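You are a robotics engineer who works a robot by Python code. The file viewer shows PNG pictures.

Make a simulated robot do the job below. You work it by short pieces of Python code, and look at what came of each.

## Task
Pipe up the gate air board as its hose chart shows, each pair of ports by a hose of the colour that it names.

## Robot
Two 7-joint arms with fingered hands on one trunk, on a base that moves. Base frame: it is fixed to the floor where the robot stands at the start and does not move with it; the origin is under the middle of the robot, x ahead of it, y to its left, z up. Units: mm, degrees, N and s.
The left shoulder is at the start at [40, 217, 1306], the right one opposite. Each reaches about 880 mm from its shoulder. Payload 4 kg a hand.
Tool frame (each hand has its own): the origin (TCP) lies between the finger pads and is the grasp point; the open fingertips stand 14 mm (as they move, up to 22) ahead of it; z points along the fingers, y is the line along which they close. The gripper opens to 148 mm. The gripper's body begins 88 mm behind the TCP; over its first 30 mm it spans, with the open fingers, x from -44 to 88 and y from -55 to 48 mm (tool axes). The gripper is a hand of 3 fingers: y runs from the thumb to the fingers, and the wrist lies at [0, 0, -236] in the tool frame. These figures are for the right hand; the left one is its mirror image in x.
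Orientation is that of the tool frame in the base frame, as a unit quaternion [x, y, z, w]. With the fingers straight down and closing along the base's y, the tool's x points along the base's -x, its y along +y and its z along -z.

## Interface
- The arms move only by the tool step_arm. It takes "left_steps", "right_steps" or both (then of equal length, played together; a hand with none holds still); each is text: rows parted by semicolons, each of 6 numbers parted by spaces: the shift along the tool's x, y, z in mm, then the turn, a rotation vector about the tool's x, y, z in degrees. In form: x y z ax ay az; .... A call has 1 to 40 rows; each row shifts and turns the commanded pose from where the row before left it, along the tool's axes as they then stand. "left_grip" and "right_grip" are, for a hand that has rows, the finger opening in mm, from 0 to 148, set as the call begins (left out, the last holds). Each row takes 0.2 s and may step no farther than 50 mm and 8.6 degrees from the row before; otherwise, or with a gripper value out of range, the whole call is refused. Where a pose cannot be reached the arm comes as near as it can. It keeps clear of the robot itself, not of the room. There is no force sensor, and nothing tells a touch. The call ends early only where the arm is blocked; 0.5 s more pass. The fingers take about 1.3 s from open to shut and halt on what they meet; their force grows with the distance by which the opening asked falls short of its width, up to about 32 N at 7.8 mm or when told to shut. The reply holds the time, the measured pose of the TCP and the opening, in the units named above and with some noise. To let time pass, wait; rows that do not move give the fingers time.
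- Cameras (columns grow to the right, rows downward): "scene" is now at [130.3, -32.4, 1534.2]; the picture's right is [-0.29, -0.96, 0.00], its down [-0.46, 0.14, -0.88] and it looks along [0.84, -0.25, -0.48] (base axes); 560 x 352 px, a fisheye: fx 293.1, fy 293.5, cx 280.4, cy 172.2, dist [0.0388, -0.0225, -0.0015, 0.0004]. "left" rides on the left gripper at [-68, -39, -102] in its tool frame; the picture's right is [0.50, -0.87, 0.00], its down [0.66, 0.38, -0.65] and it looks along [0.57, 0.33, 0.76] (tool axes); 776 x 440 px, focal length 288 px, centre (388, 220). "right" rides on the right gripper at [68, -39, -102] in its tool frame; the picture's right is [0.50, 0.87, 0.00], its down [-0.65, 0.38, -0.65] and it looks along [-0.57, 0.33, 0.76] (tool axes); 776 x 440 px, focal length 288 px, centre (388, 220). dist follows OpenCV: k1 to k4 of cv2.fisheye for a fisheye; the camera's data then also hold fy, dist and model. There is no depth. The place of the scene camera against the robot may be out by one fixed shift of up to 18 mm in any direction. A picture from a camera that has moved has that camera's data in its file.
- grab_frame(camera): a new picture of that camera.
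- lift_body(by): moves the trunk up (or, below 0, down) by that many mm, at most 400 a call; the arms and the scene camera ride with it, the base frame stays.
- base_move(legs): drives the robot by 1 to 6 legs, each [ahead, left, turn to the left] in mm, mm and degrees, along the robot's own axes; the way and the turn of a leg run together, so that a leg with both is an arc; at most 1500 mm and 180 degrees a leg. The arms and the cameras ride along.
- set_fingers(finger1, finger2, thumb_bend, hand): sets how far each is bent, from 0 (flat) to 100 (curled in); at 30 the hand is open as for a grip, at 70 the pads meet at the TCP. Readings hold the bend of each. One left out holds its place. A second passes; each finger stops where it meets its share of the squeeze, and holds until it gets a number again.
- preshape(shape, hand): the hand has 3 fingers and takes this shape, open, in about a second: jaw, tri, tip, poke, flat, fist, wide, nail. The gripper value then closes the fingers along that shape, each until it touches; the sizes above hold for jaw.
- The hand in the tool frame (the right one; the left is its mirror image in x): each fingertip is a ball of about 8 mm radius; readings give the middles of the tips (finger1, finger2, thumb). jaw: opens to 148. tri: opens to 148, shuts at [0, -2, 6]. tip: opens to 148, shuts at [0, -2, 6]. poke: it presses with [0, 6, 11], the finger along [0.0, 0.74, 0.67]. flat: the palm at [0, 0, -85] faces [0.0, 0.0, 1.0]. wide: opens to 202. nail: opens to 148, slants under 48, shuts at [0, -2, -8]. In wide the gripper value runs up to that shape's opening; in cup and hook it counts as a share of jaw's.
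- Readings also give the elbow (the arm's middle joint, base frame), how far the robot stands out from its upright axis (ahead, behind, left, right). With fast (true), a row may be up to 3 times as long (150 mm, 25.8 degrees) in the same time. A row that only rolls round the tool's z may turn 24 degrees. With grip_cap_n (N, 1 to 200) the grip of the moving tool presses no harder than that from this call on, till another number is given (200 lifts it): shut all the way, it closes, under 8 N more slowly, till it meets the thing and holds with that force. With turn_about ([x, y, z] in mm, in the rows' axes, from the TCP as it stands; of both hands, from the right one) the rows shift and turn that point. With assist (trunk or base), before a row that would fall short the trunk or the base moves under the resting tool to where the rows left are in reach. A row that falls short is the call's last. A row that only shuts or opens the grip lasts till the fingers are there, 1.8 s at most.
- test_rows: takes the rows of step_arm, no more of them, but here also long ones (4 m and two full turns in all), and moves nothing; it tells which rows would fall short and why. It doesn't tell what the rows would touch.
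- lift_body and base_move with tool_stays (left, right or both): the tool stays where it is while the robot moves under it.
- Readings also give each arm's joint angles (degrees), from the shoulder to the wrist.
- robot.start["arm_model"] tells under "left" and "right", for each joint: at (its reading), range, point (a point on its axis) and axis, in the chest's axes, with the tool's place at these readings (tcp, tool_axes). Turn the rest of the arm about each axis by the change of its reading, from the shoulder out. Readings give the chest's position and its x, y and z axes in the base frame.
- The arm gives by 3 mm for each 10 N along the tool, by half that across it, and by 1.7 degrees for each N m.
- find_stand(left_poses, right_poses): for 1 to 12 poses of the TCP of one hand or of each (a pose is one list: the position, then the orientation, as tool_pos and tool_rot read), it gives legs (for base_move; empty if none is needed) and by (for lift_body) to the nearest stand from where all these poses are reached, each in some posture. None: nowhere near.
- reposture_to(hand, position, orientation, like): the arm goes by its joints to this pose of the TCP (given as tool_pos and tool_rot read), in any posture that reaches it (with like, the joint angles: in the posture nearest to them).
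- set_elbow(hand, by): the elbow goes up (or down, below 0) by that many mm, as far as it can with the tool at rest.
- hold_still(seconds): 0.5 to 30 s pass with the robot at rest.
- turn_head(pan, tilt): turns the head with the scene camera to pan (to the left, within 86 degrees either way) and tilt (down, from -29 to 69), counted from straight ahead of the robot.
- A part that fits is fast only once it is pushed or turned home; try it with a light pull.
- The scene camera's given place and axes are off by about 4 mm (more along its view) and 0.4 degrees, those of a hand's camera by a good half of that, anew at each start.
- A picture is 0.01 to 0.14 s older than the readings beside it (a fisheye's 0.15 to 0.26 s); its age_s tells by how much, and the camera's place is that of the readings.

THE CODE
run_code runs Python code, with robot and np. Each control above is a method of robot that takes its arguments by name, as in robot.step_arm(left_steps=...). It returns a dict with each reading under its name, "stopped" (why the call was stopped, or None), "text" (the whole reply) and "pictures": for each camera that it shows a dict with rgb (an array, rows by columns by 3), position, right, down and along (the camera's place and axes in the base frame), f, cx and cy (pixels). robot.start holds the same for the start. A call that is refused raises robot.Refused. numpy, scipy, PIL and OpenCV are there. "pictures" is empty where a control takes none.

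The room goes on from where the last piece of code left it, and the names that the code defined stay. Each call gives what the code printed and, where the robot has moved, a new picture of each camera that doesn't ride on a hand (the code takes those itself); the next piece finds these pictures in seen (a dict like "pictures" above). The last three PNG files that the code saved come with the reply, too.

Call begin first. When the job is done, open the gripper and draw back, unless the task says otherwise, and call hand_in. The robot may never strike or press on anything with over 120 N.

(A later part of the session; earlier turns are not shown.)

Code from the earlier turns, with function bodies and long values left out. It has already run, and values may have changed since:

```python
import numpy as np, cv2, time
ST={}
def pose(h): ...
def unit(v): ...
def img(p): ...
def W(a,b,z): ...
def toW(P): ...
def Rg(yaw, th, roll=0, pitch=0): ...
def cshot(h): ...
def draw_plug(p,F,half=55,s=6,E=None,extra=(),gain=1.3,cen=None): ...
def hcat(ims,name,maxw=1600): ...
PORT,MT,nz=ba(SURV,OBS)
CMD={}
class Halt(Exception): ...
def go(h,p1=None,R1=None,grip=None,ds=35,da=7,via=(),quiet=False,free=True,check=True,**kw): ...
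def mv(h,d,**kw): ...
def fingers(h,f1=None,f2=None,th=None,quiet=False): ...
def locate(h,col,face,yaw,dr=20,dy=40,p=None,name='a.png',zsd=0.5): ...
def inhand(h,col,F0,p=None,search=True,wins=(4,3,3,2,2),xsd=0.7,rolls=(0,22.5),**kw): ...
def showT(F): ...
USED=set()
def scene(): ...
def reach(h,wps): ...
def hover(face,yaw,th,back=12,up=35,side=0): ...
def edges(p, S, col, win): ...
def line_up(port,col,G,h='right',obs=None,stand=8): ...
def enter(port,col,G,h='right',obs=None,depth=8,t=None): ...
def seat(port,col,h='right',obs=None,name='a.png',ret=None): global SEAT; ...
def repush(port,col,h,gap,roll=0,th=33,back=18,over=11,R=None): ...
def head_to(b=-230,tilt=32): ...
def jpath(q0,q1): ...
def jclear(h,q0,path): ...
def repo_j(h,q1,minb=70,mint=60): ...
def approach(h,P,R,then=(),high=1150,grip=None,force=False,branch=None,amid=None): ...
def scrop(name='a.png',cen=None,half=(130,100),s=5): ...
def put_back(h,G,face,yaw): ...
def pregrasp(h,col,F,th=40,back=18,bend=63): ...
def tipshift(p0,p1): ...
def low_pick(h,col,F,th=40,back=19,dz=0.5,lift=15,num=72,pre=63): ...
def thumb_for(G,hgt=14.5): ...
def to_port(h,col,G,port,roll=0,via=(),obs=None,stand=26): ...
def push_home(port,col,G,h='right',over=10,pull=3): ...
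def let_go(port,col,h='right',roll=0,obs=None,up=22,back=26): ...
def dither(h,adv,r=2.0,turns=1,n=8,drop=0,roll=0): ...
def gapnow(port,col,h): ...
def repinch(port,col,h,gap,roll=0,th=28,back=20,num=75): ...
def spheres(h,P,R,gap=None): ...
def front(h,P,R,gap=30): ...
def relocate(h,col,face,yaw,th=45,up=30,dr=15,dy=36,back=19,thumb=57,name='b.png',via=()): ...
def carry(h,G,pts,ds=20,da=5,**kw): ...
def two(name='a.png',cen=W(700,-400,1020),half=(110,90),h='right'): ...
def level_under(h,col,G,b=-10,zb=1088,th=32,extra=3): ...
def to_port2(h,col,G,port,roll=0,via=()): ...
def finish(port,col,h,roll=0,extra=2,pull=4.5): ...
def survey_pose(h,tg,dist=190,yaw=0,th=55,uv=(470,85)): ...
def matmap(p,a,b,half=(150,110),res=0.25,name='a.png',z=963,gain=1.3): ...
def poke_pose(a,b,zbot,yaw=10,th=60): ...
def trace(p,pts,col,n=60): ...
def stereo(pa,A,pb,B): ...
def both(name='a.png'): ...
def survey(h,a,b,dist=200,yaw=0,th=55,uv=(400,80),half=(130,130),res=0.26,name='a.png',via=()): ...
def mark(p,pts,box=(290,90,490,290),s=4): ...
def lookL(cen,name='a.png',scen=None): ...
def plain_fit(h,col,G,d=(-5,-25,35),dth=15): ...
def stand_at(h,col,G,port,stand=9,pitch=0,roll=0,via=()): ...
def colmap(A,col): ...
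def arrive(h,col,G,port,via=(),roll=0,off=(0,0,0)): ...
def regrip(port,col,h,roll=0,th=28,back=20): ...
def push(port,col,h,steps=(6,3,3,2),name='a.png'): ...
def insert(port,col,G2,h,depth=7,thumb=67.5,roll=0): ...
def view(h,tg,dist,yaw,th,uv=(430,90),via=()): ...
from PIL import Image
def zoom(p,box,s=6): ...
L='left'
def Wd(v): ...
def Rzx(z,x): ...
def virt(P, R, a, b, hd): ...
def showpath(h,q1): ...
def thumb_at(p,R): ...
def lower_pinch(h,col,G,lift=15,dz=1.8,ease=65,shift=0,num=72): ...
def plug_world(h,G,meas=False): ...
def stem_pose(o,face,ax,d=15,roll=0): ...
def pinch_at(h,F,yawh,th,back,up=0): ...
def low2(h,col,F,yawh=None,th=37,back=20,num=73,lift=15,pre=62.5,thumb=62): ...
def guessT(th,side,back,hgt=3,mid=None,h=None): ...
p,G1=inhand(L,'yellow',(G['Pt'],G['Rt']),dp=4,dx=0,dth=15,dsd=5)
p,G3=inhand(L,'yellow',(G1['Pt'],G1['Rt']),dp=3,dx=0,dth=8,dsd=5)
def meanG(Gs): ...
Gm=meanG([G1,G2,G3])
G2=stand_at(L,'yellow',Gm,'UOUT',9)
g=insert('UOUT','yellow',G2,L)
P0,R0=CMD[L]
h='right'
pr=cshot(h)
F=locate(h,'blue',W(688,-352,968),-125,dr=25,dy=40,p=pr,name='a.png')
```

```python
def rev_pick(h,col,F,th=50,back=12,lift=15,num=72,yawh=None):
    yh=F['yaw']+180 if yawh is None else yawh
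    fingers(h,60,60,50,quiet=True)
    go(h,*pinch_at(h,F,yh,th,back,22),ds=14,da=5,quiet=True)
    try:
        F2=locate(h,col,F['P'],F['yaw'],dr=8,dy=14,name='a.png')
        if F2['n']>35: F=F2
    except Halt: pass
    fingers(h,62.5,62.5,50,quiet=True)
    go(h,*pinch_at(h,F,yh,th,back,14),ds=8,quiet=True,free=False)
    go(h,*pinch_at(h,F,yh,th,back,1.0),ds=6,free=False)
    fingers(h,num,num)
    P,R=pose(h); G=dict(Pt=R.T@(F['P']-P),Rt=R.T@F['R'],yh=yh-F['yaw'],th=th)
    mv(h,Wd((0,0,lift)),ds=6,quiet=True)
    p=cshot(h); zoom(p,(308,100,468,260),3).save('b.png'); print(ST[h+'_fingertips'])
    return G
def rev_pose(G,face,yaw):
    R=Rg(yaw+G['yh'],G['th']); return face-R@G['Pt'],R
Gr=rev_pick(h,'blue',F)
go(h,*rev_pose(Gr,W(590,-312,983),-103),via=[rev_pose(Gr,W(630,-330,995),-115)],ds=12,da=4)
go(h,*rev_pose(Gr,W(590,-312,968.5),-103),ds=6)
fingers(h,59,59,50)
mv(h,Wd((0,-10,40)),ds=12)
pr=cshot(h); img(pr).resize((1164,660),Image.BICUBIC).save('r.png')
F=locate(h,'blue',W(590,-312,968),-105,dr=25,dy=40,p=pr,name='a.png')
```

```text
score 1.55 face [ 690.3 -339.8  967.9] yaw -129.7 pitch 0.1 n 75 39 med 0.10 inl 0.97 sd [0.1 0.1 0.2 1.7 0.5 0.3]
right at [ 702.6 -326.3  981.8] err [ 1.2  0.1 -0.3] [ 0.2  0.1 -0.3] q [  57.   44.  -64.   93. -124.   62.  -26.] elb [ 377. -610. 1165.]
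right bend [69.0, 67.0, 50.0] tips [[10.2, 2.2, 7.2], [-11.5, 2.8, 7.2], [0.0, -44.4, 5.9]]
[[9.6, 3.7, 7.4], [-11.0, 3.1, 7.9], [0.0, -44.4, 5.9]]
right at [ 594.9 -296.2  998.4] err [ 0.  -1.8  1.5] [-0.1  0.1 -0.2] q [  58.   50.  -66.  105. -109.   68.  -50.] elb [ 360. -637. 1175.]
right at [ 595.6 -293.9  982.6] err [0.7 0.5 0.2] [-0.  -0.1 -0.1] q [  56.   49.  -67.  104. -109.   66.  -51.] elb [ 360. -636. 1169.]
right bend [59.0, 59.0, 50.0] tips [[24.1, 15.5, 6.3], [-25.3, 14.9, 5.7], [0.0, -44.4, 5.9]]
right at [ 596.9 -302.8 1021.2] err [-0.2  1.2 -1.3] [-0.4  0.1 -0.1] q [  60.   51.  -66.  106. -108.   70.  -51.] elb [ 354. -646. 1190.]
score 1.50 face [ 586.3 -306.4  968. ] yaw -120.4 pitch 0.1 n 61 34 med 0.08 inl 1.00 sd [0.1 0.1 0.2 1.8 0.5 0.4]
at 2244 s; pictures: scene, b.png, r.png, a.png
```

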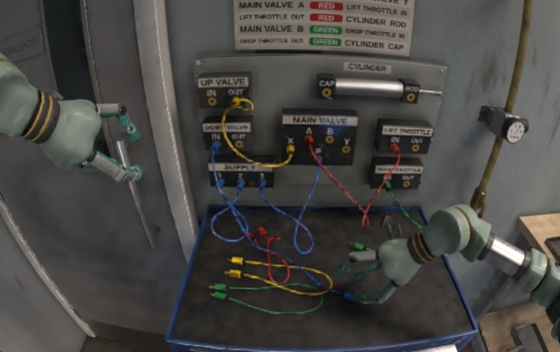

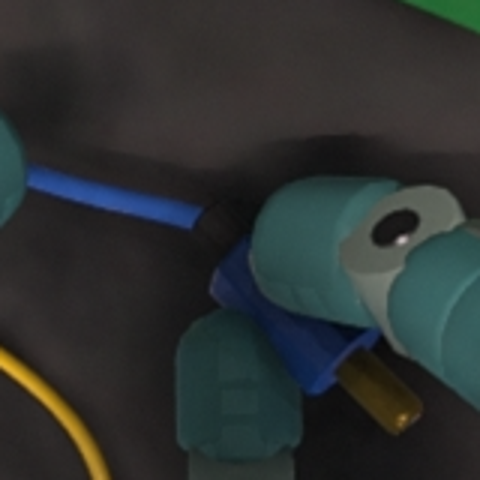

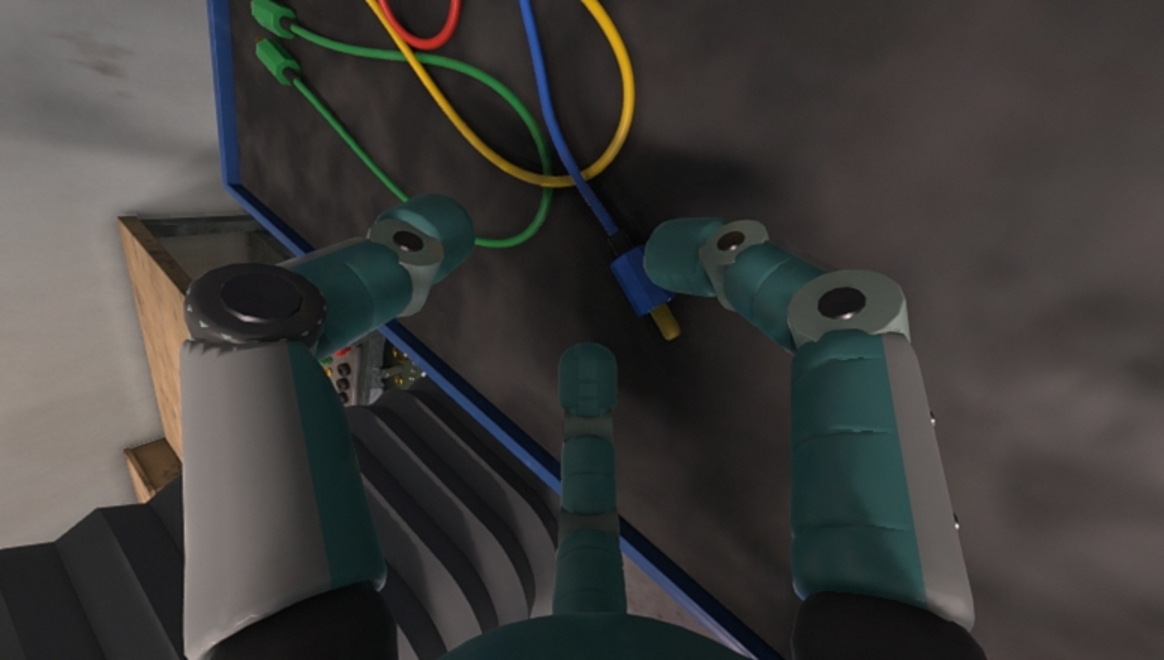

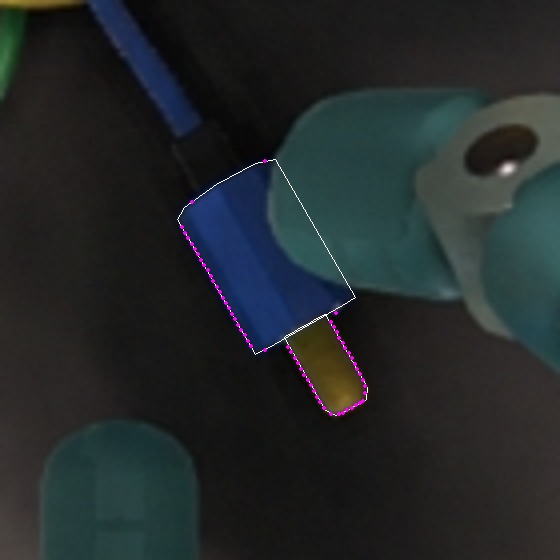

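```python
go(h,W(560,-560,1150),Rg(65,40),ds=30)
F=relocate(L,'blue',F['P'],F['yaw'],name='a.png',up=25,via=[(W(540,-60,1220),Rg(-40,50)),(W(545,-230,1070),Rg(-70,50)),(W(560,-275,1030),Rg(-100,45))])
G=low2(L,'blue',F,yawh=max(F['yaw'],-118))
```

```text
right at [ 561.9 -559.6 1149.3] err [ 1.9  0.4 -0.7] [-0.1 -0.2  0.2] q [ 55.  83. -50.  93. -74.  80. -86.] elb [ 201. -736. 1280.]
left at [ 587.  -291.6 1004.7] err [-0.  -2.3 -0.7] [-0.2  0.3  0. ] q [  81.    6. -100.   62.  -67.   73. -102.] elb [ 492.   65. 1239.]
score 1.12 face [ 586.6 -306.   968. ] yaw -120.7 pitch -0.0 n 54 19 med 0.15 inl 0.96 sd [0.1 0.1 0.2 1.8 0.4 0.3]
score 1.27 face [ 585.5 -304.9  968. ] yaw -120.8 pitch 0.0 n 60 19 med 0.26 inl 0.87 sd [0.1 0.1 0.2 1.6 0.4 0.3]
score 1.36 face [ 586.5 -305.2  968. ] yaw -120.6 pitch -0.3 n 72 21 med 0.28 inl 0.88 sd [0.1 0.1 0.1 1.2 0.4 0.3]
left at [ 595.7 -289.5  980.1] err [-0.5 -0.5 -0.8] [-0.1 -0.1  0. ] q [  75.    6.  -96.   53.  -63.   75. -111.] elb [ 484.   62. 1202.]
left bend [67.0, 67.0, 56.0] tips [[-13.0, 2.8, 7.0], [13.3, 2.2, 4.9], [0.7, -34.8, 5.7]]
   in tool: face [ 1.8 -6.7 27.2] tip [  2.6 -15.2  38.3] theta 37.6 side 3.3 pinch [-22.5  -0.4   5.7] n 55 25 med 0.15 sd [0.4 0.3 0.4 4.1 0.6 0.4]
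[[-13.0, 2.8, 7.0], [13.3, 2.2, 4.9], [0.3, -22.8, 5.3]]
at 2266 s; pictures: scene, a.png, b.png
```

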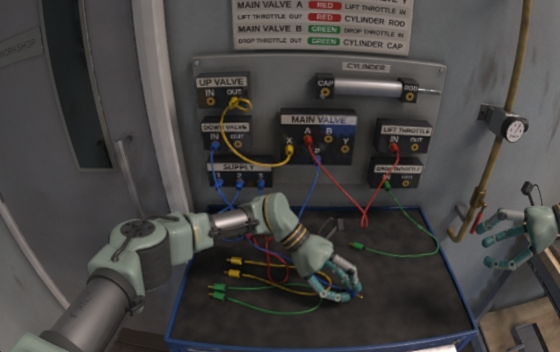

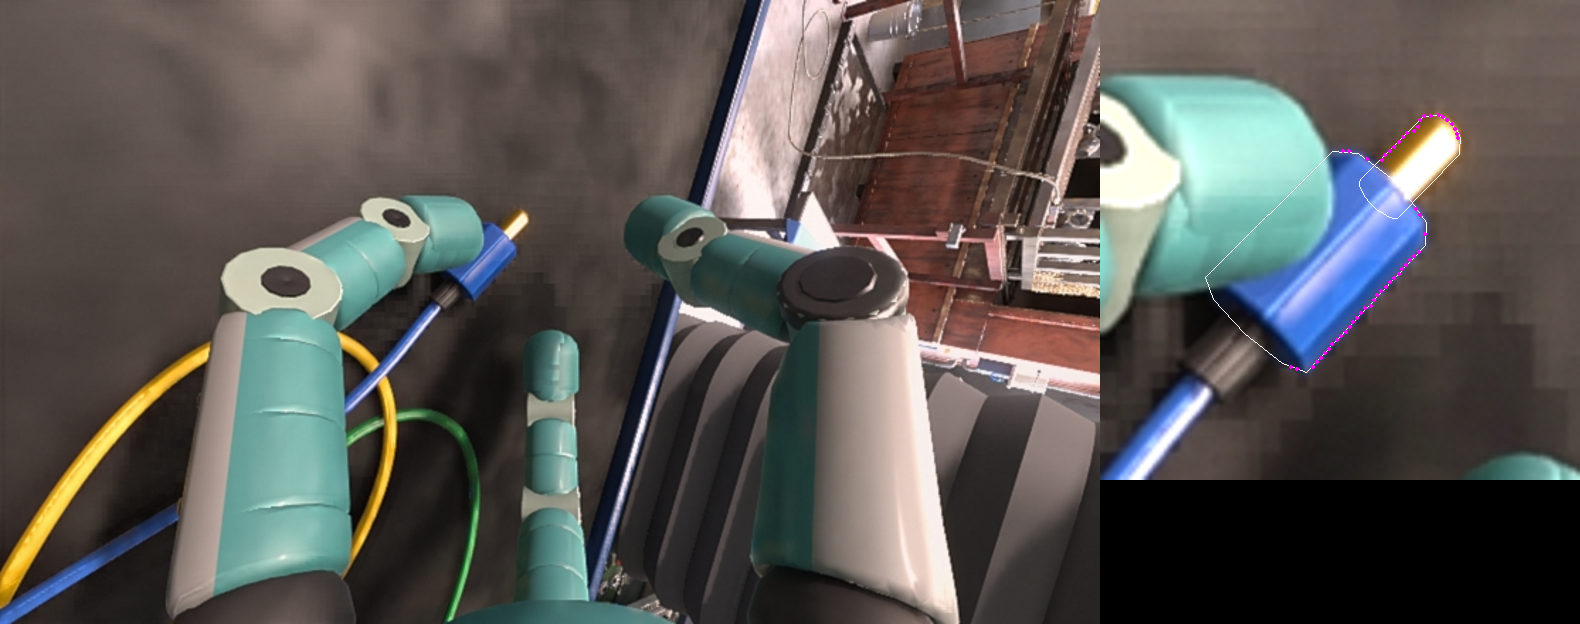

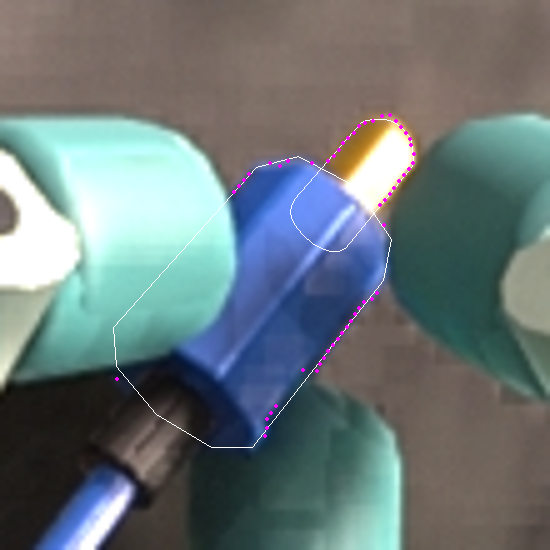

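```python
G=lower_pinch(L,'blue',G,dz=1.0,shift=3.5,num=72,ease=64.5)
```

```text
left at [ 593.8 -291.2  980.9] err [-1.2  1.   0.6] [-0.   0.2 -0.1] q [  74.    6.  -96.   54.  -63.   75. -111.] elb [ 484.   62. 1204.]
left bend [66.0, 65.0, 56.0] tips [[-13.3, 3.9, 7.6], [14.1, 4.6, 9.0], [0.6, -33.6, 5.8]]
   in tool: face [ 1.3 -4.1 25.5] tip [  2.4 -11.6  37.2] theta 32.6 side 4.6 pinch [-18.9  -0.3   2.3] n 53 21 med 0.19 sd [0.3 0.2 0.3 2.  0.5 0.4]
[[-13.3, 3.9, 7.6], [14.1, 4.6, 9.0], [0.0, -22.0, 5.8]]
at 2273 s; pictures: scene, b.png
```

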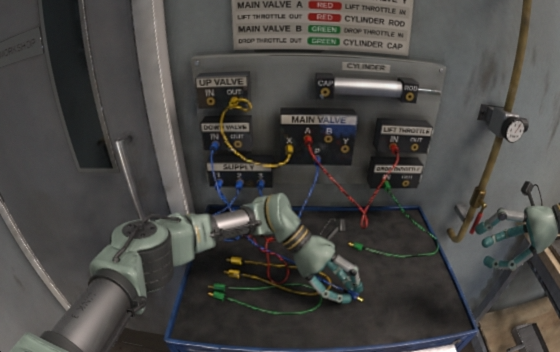

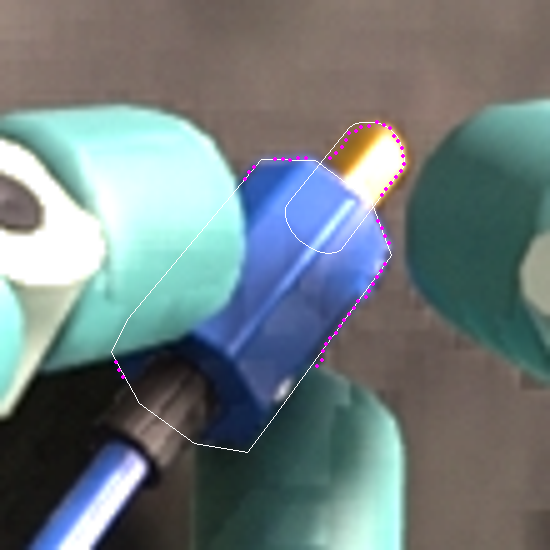

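```python
head_to(-100,28)
carry(L,G,[(570,-285,1030,-112),(560,-190,1100,-70),(580,-60,1180,-30),(640,50,1290,-5)],ds=14,da=4)
p,G1=inhand(L,'blue',(G['Pt'],G['Rt']),dp=4,dx=0,dth=15,dsd=5); showT(G1); print(ST['left_fingertips'])
hcat([img(p).resize((1164,660),Image.BICUBIC),draw_plug(p,G1,55,4,G1['E'][0],gain=1.1)],'a.png')
scene(); scrop('c.png')
```

```text
Traceback (most recent call last):
  File "code322", line 2, in <module>
    carry(L,G,[(570,-285,1030,-112),(560,-190,1100,-70),(580,-60,1180,-30),(640,50,1290,-5)],ds=14,da=4)
    ~~~~~^^^^^^^^^^^^^^^^^^^^^^^^^^^^^^^^^^^^^^^^^^^^^^^^^^^^^^^^^^^^^^^^^^^^^^^^^^^^^^^^^^^^^^^^^^^^^^^
  File "code123", line 3, in carry
    return go(h,*wps[-1],via=wps[:-1],ds=ds,da=da,**kw)
Halt: left hand would fall short: row 23, 24, 25, 26 (row 23: joint 4 at its end (1 is at the shoulder); short by 10.0 mm and 3.0 degrees; another posture of the arm reaches the last pose; with assist the robot looks for a place from which the rows are in reach)
left fingertips at the last pose, as now bent (base frame): [[593.0, 195.0, 1293.0], [599.0, 169.0, 1291.0], [608.0, 184.0, 1316.0]]
at 2274 s; pictures: scene
```

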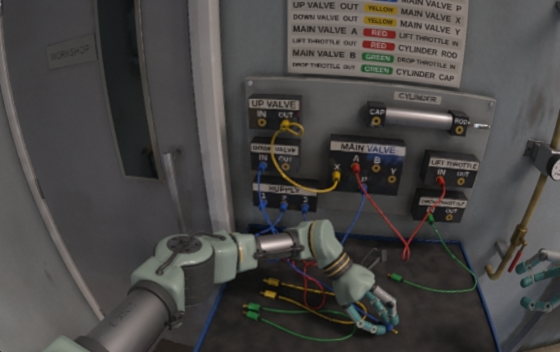

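```python
carry(L,G,[(570,-285,1030,-112),(570,-190,1100,-80),(610,-60,1170,-50),(660,45,1250,-25),(710,60,1310,-8)],ds=14,da=4)
p,G1=inhand(L,'blue',(G['Pt'],G['Rt']),dp=4,dx=0,dth=15,dsd=5); showT(G1); print(ST['left_fingertips'])
hcat([img(p).resize((1164,660),Image.BICUBIC),draw_plug(p,G1,55,4,G1['E'][0],gain=1.1)],'a.png')
scene(); scrop('c.png')
```

```text
left at [ 686.1   62.5 1318.7] err [-0.3  0.1 -1.6] [ 0.1 -0.  -0.1] q [ 119.   51.  -99.  120. -146.   85.   48.] elb [ 354.  320. 1425.]
   in tool: face [ 1.3 -4.4 26.6] tip [  2.2 -12.9  37.7] theta 37.5 side 3.5 pinch [-19.9  -0.7   4.2] n 62 26 med 0.17 sd [0.4 0.2 0.4 4.8 0.3 0.6]
[[-13.3, 3.9, 7.6], [14.1, 4.6, 9.0], [0.0, -22.0, 5.8]]
at 2283 s; pictures: scene, a.png, c.png
```

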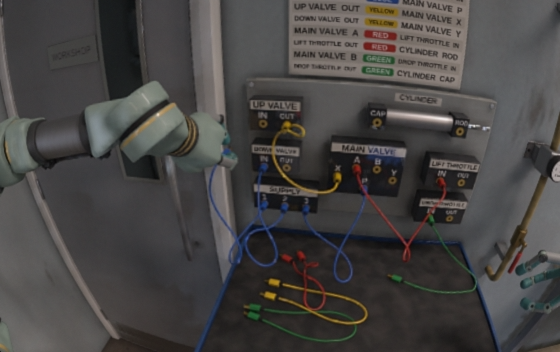

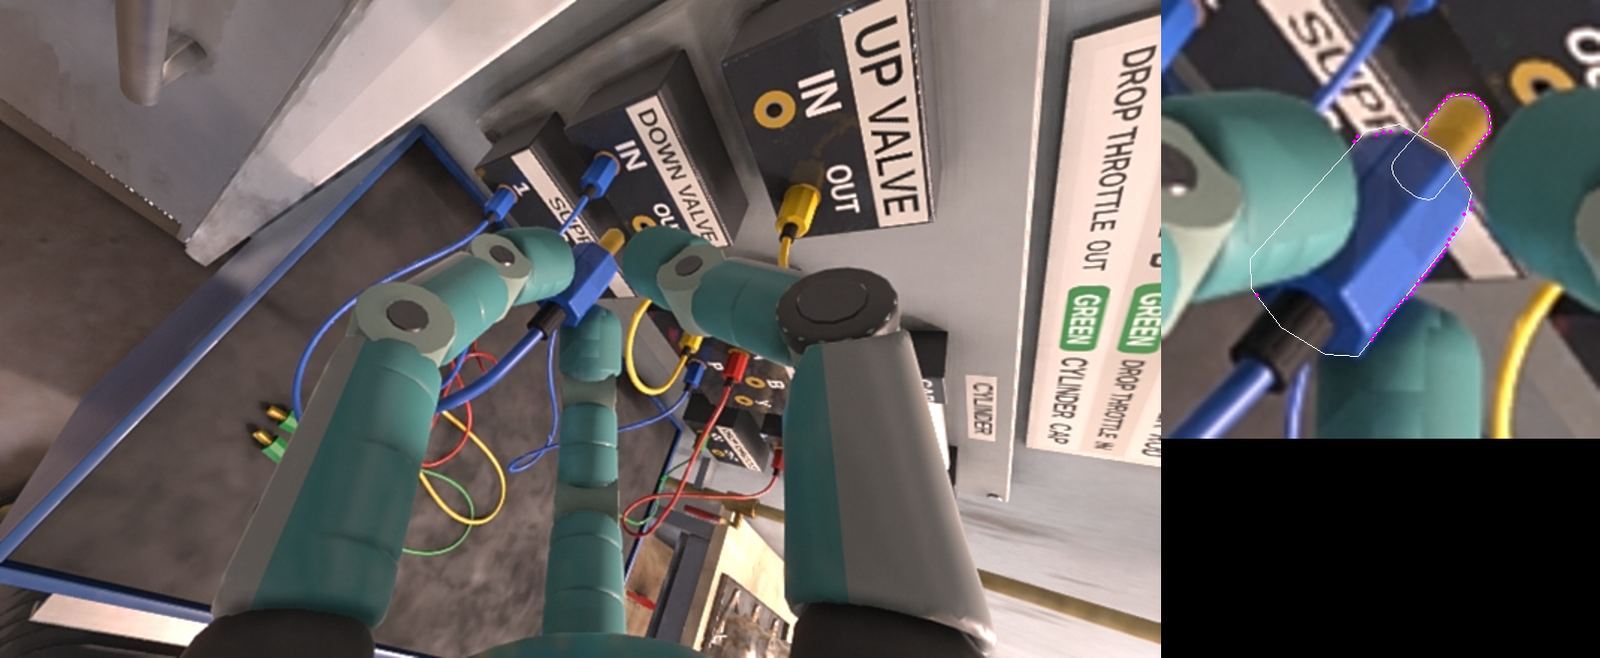

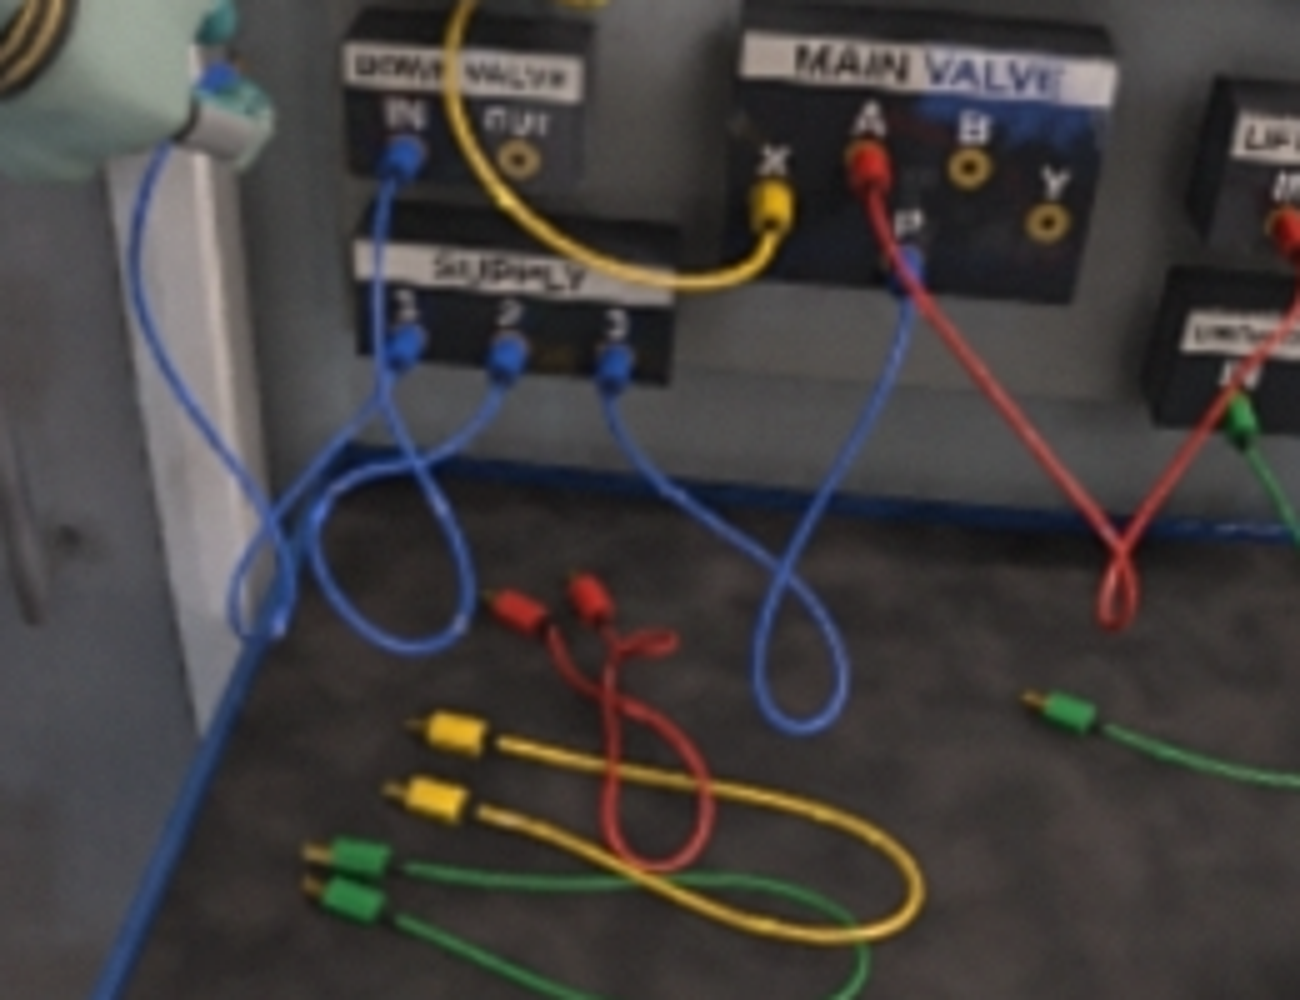

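```python
fingers(L,th=61,quiet=True)
G2=arrive(L,'blue',G1,'UIN',via=[(770,48,1326,0)])
print(reach(L,[(PORT['UIN']+Wd((-25,0,10)),Rg(0,28))])[:100])
```

```text
left at [ 784.5   20.2 1339. ] err [-0.2 -0.8  1.4] [ 0.1 -0.1  0.1] q [ 117.   32. -100.   92. -140.   85.   43.] elb [ 419.  227. 1452.]
   in tool: face [ 1.1 -4.8 26.3] tip [  1.9 -13.2  37.5] theta 36.9 side 3.3 pinch [-19.8  -0.1   3.6] n 64 24 med 0.16 sd [0.4 0.2 0.4 1.7 0.4 0.3]
[[-13.3, 3.9, 7.6], [14.1, 4.6, 9.0], [-0.2, -25.4, 5.5]]
left at [ 799.8   21.1 1337.9] err [-1.8  0.2  1. ] [ 0.3 -0.1 -0.3] q [ 116.   31.  -99.   88. -139.   82.   41.] elb [ 431.  221. 1444.]
   rings [('UIN', 9.84, 42)] cam fix [0.6 0.6 0.2]
   tip-port [-9.7  0.5  1.5] yaw -0.1 pitch -0.0
   rings [('UIN', 9.67, 44)] cam fix [ 0.1  0.5 -0.1]
   tip-port [-8.9 -0.6 -0.9] yaw -0.3 pitch -0.0
every row is in reach
left fingertips at the last pose, as now bent (base frame): [[802.0, 211.0, 13
at 2289 s; pictures: scene, a.png
```

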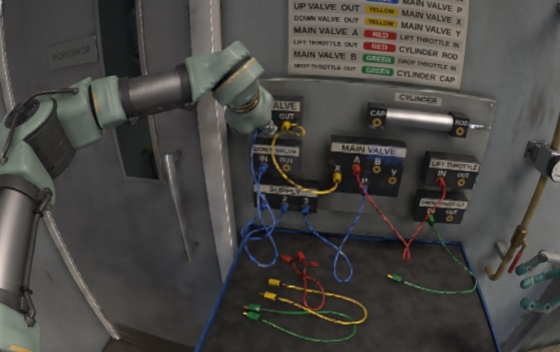

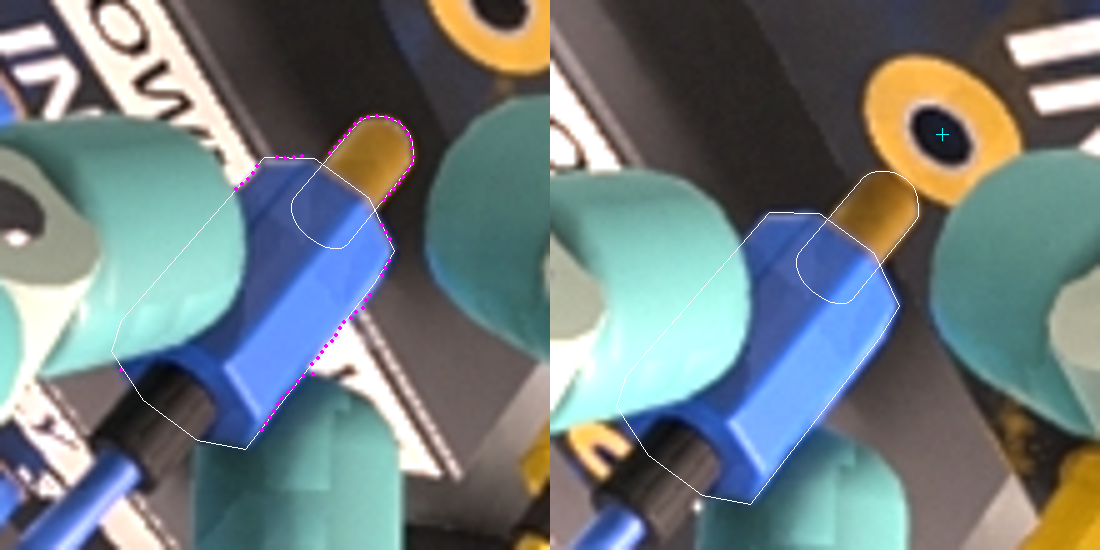

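```python
g=insert('UIN','blue',G2,L)
print(g,USED)
```

```text
left at [ 815.9   19.1 1337.1] err [-1.3 -2.   0.6] [ 0.2  0.1 -0.2] q [ 115.   30.  -99.   83. -139.   81.   39.] elb [ 433.  213. 1442.]
   rings [('UIN', 9.76, 36)] cam fix [ 0.2 -0.3  0.3]
   tip-port [ 5.  -0.1  0.4] yaw -0.2 pitch -0.1
left bend [66.0, 65.0, 67.0] tips [[-12.3, 5.0, 7.9], [14.1, 4.6, 9.0], [0.1, -14.0, 5.8]]
  seat UIN left [-5.8  0.1 -0.2] coarse 3.0 n 29 med 0.17 []
     yield [-1.6  0.6  0.7] [[-12.2, 5.5, 8.8], [13.9, 6.3, 9.2], [0.1, -14.0, 5.8]]
  seat UIN left [-5.8 -0.7  0.3] coarse 5.0 n 32 med 0.23 []
     yield [-3.3 -0.9  2.3] [[-12.9, 6.1, 8.2], [13.9, 6.3, 9.2], [0.1, -14.0, 5.8]]
  seat UIN left [-0.9  0.3 -0.2] coarse 0.0 n 31 med 0.20 []
     yield [-2.4  0.2  1.7] [[-12.9, 6.1, 8.2], [13.9, 6.3, 9.2], [0.1, -14.0, 5.8]]
gap 0.9182647397667336
  push yield [-3.7 -0.2  1. ]
  seat UIN left [-0.9  0.5 -0.3] coarse 0.0 n 22 med 0.13 []
     yield [ 2.6  0.8 -0.6] [[-11.5, 3.7, 8.1], [14.9, 4.1, 8.8], [-0.3, -13.3, 6.2]]
  gap under pull 0.9283790793359564
  seat UIN left [ 0.   1.2 -0.4] coarse 0.0 n 60 med 0.18 []
0.9182647397667336 {'RIN', 'S3', 'UIN', 'A', 'P', 'S2', 'DIN', 'X', 'S1', 'UOUT', 'LIN'}
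at 2314 s; pictures: scene, b.png, c.png, a.png
```

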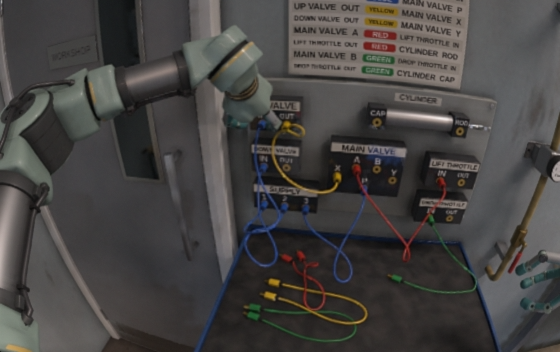

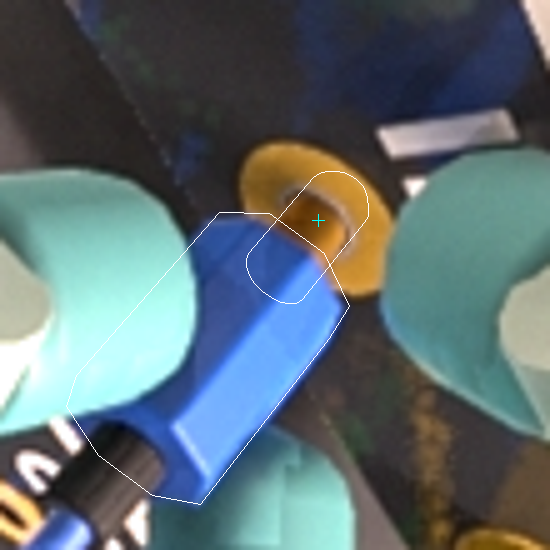

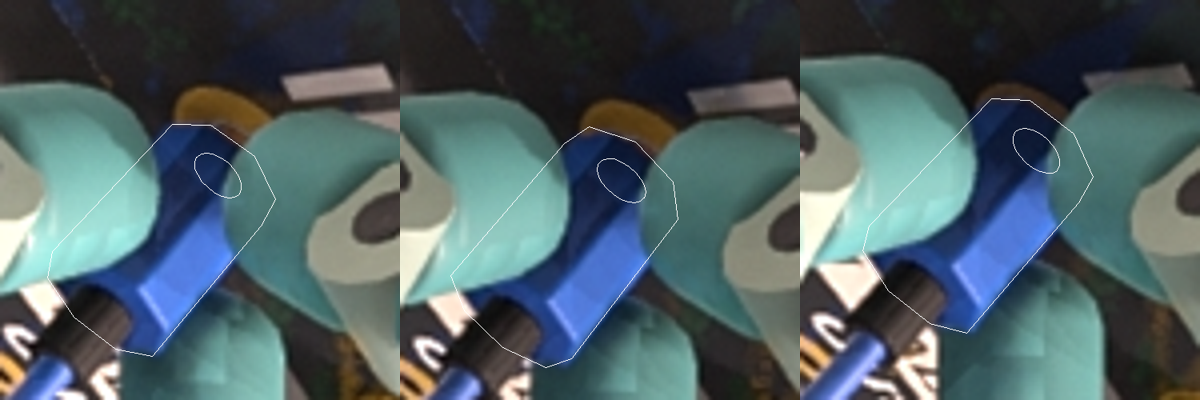

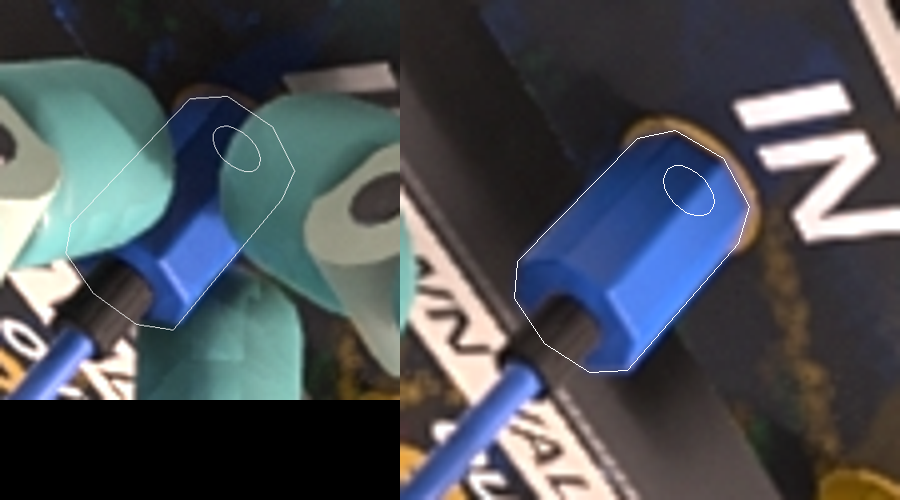

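```python
P0,R0=CMD[L]
go(L,P0+Wd((-60,20,40)),R0,ds=15)
go(L,W(600,150,1330),Rg(-20,45),ds=30)
head_to(-200)
h='right'
print(ST['right_joint angles'])
fingers(h,58,58,57,quiet=True)
Ps,Rs=W(590,-150,1060),Rg(20,60)
print(reach(h,[(W(560,-350,1120),Rg(45,55)),(Ps,Rs)])[:100])
go(h,Ps,Rs,via=[(W(560,-350,1120),Rg(45,55))],ds=30)
pr=cshot(h); img(pr).resize((1552,880),Image.BICUBIC).save('r.png')
matmap(pr,690,-110,half=(170,150),res=0.3,name='a.png')
```

```text
left at [ 740.4   41.3 1398.3] err [ 0.9  0.1 -0. ] [ 0.1 -0.1 -0.1] q [ 126.   37.  -99.   96. -135.   90.   38.] elb [ 383.  252. 1480.]
left at [ 601.7  151.3 1329. ] err [ 1.7  1.3 -1. ] [-0.4  0.1  0.1] q [ 125.   70.  -93.  117. -112.   84.    6.] elb [ 255.  388. 1390.]
[57.9, 83.1, -54.0, 93.5, -72.7, 79.6, -86.1]
every row is in reach
right fingertips at the last pose, as now bent (base frame): [[614.0, -50.0, 1
right at [ 590.8 -149.7 1059.6] err [ 0.8  0.3 -0.4] [-0.1  0.1  0.3] q [  83.   20.  -90.  118. -158.  102.   48.] elb [ 483. -473. 1265.]
at 2325 s; pictures: scene, r.png, a.png
```

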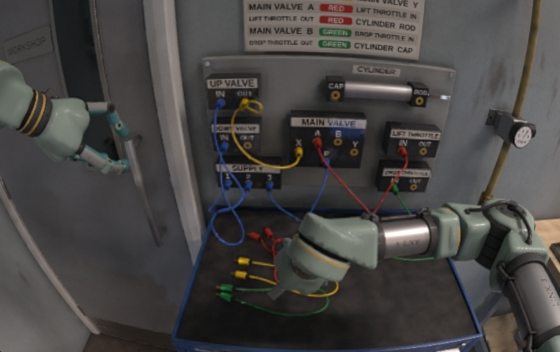

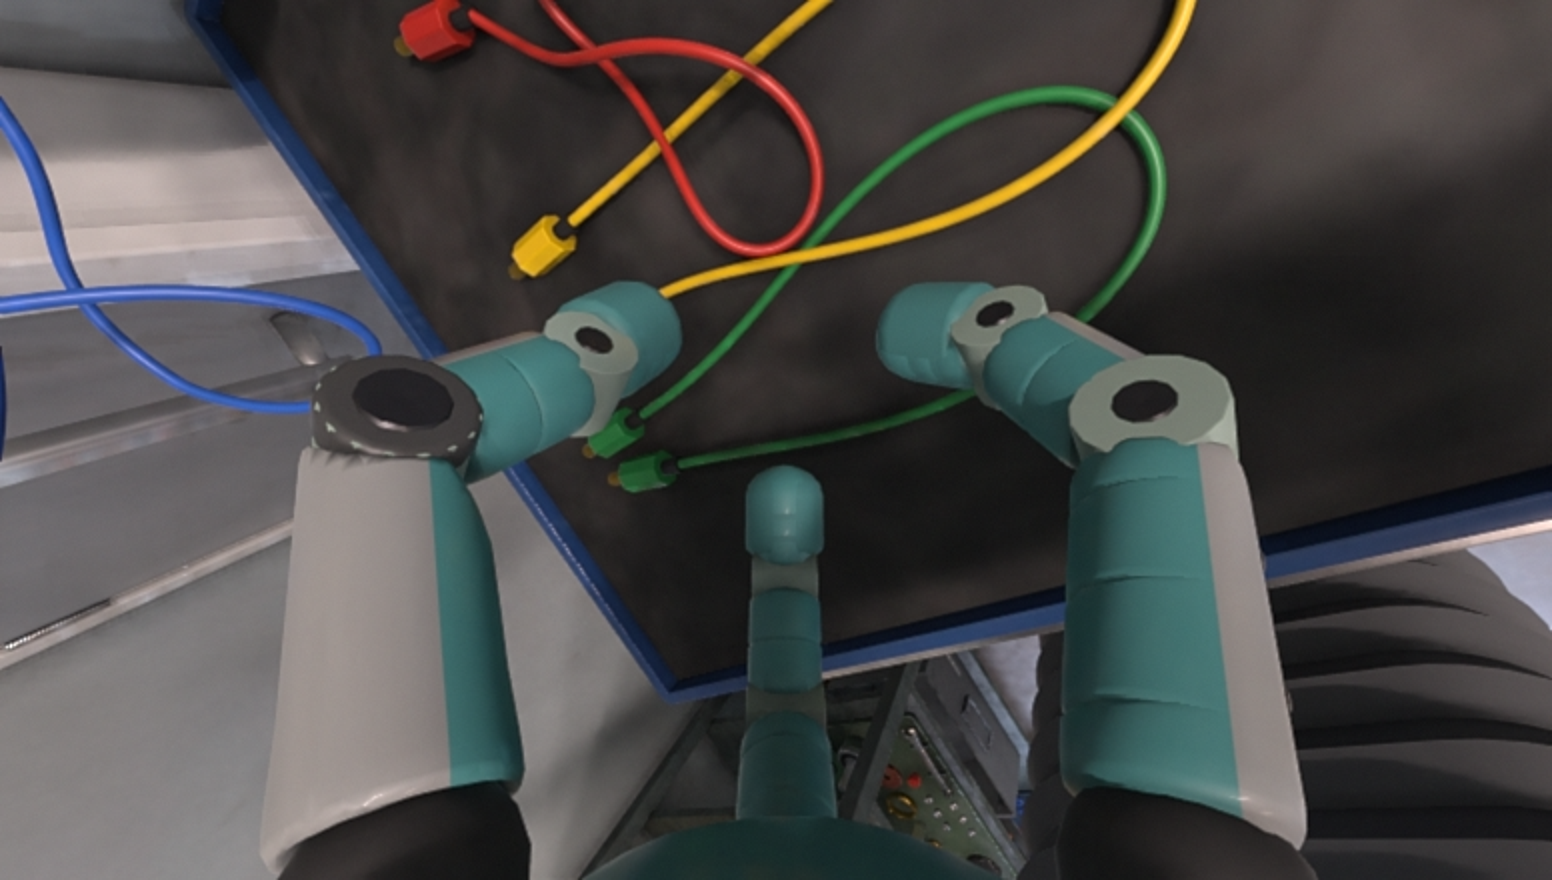

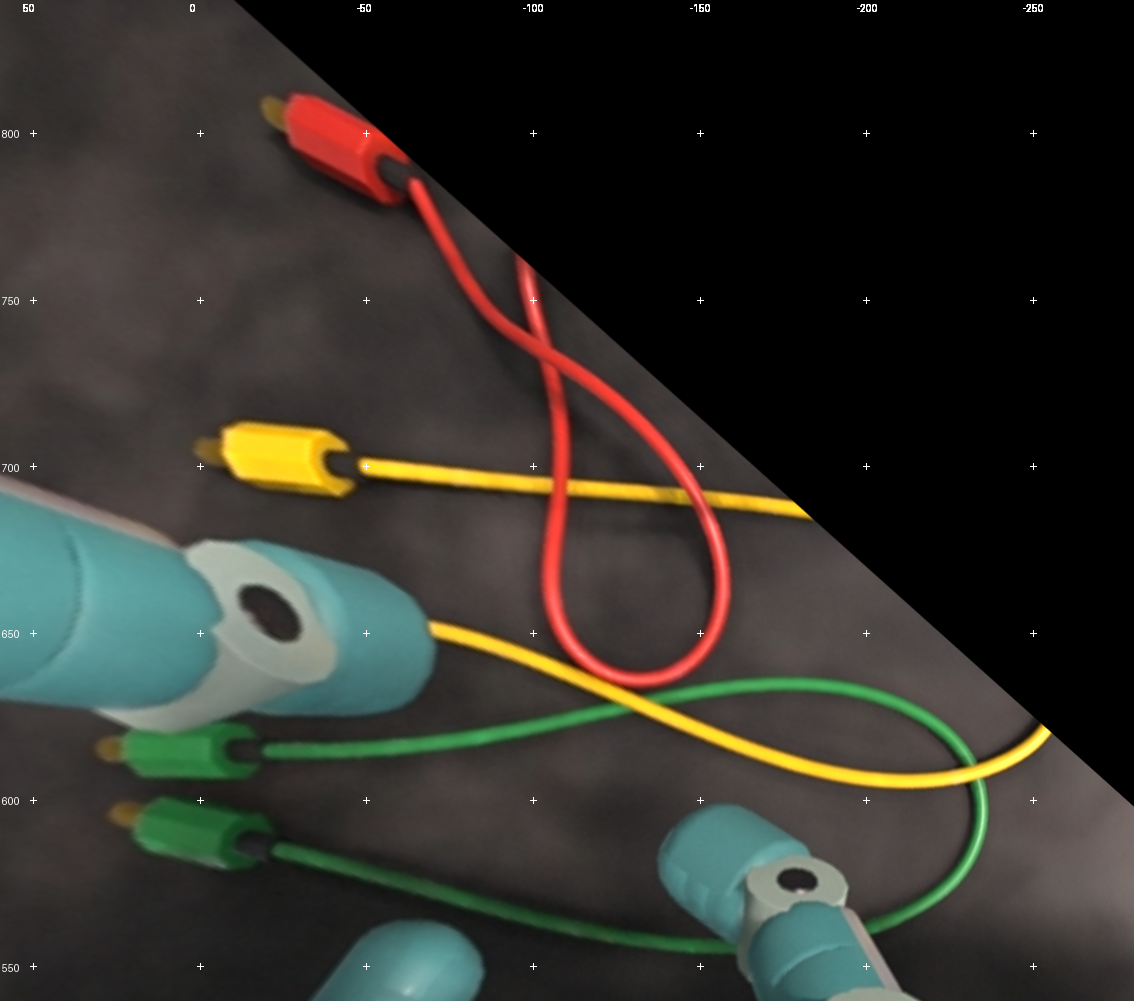

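```python
face=W(661,-12,968)
P_,R_=hover(face,78,48,17,28,side=0)
via=[(W(570,-110,1060),Rg(55,55)),(P_+Wd((-60,0,15)),R_)]
print(reach(h,via+[(P_,R_)])[:80], 'camera',toW(P_+R_@np.array([68,-39,-102])))
go(h,P_,R_,via=via,ds=20,da=6)
pr=cshot(h); img(pr).resize((1164,660),Image.BICUBIC).save('r.png')
F=locate(h,'yellow',face,88,dr=14,dy=24,p=pr,name='a.png')
scene(); scrop('c.png')
```

```text
every row is in reach
right fingertips at the last pose, as now bent (base frame camera [ 716.8  -76.7 1110.1]
right at [ 658.4  -23.2 1007.1] err [ 0.   1.  -1.1] [-0.1  0.2  0.1] q [  73.   12.  -85.   78. -110.   55.  -31.] elb [ 478. -426. 1199.]
score 1.55 face [657.7 -18.2 968.1] yaw 82.8 pitch 0.0 n 76 33 med 0.10 inl 1.00 sd [0.1 0.1 0.2 1.8 0.4 0.2]
at 2329 s; pictures: scene, r.png, a.png, c.png
```

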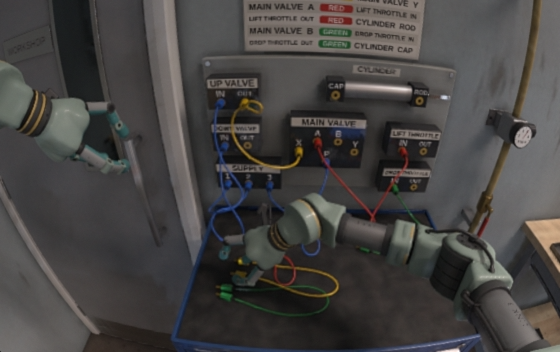

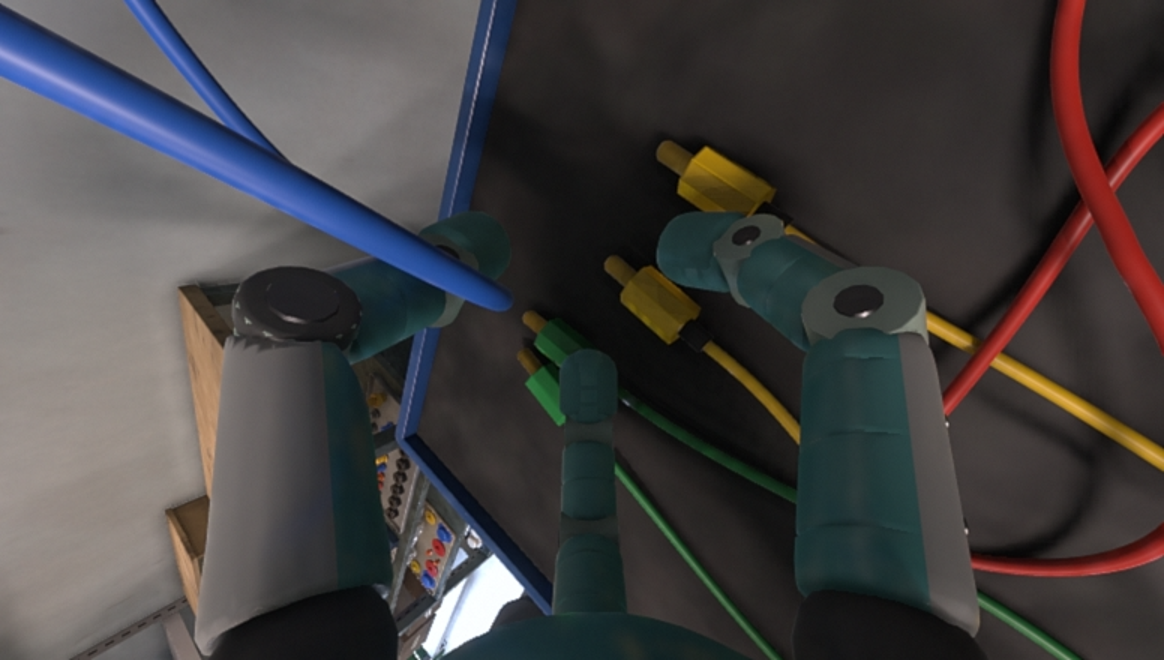

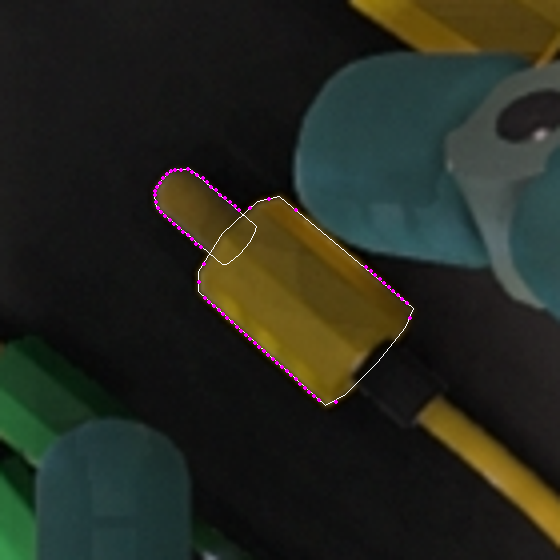

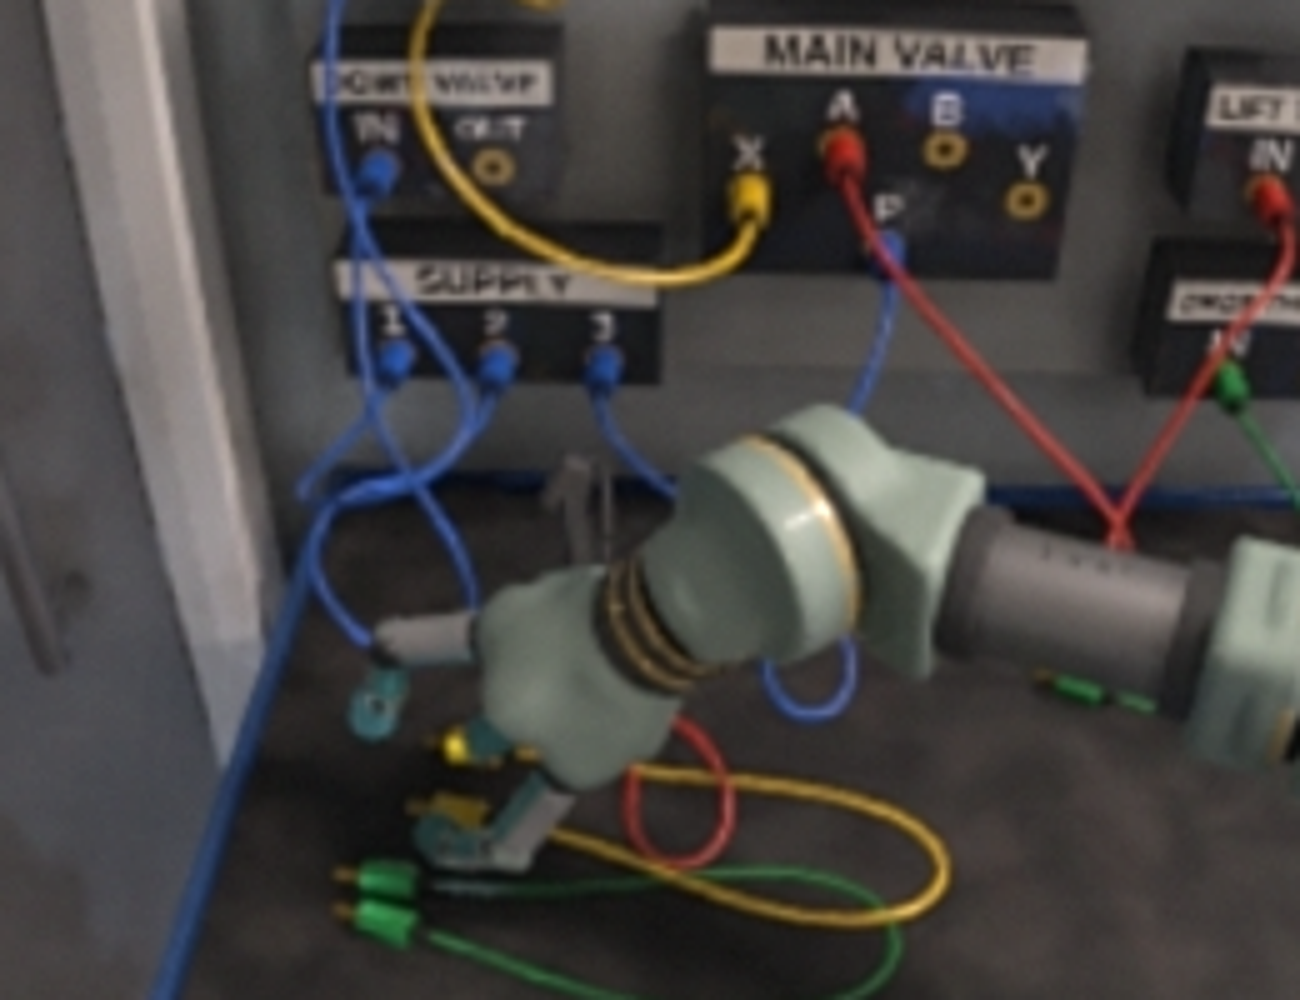

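```python
G=low2(h,'yellow',F,yawh=80,th=39,back=19,num=72)
```

```text
score 1.58 face [657.7 -19.5 968.1] yaw 82.7 pitch 0.1 n 71 27 med 0.08 inl 1.00 sd [0.1 0.1 0.2 1.4 0.4 0.2]
score 1.58 face [657.3 -18.4 968.1] yaw 82.5 pitch 0.2 n 86 28 med 0.08 inl 0.98 sd [0.1 0.1 0.1 1.2 0.3 0.2]
right at [654.2 -34.3 980.8] err [-1.   0.9  0.6] [ 0.1 -0.   0.1] q [  64.   16.  -80.   78. -104.   47.  -42.] elb [ 464. -446. 1154.]
right bend [66.0, 67.0, 56.0] tips [[13.9, 3.9, 8.0], [-12.6, 1.8, 7.7], [-0.1, -32.9, 5.9]]
   in tool: face [ 0.3 -7.4 22.7] tip [ -0.  -16.5  33.4] theta 40.5 side -1.1 pinch [-18.    0.5   1.8] n 61 28 med 0.16 sd [0.3 0.4 0.4 3.3 0.6 0.3]
[[13.9, 3.9, 8.0], [-12.6, 1.8, 7.7], [0.0, -23.3, 6.3]]
at 2341 s; pictures: scene, b.png
```

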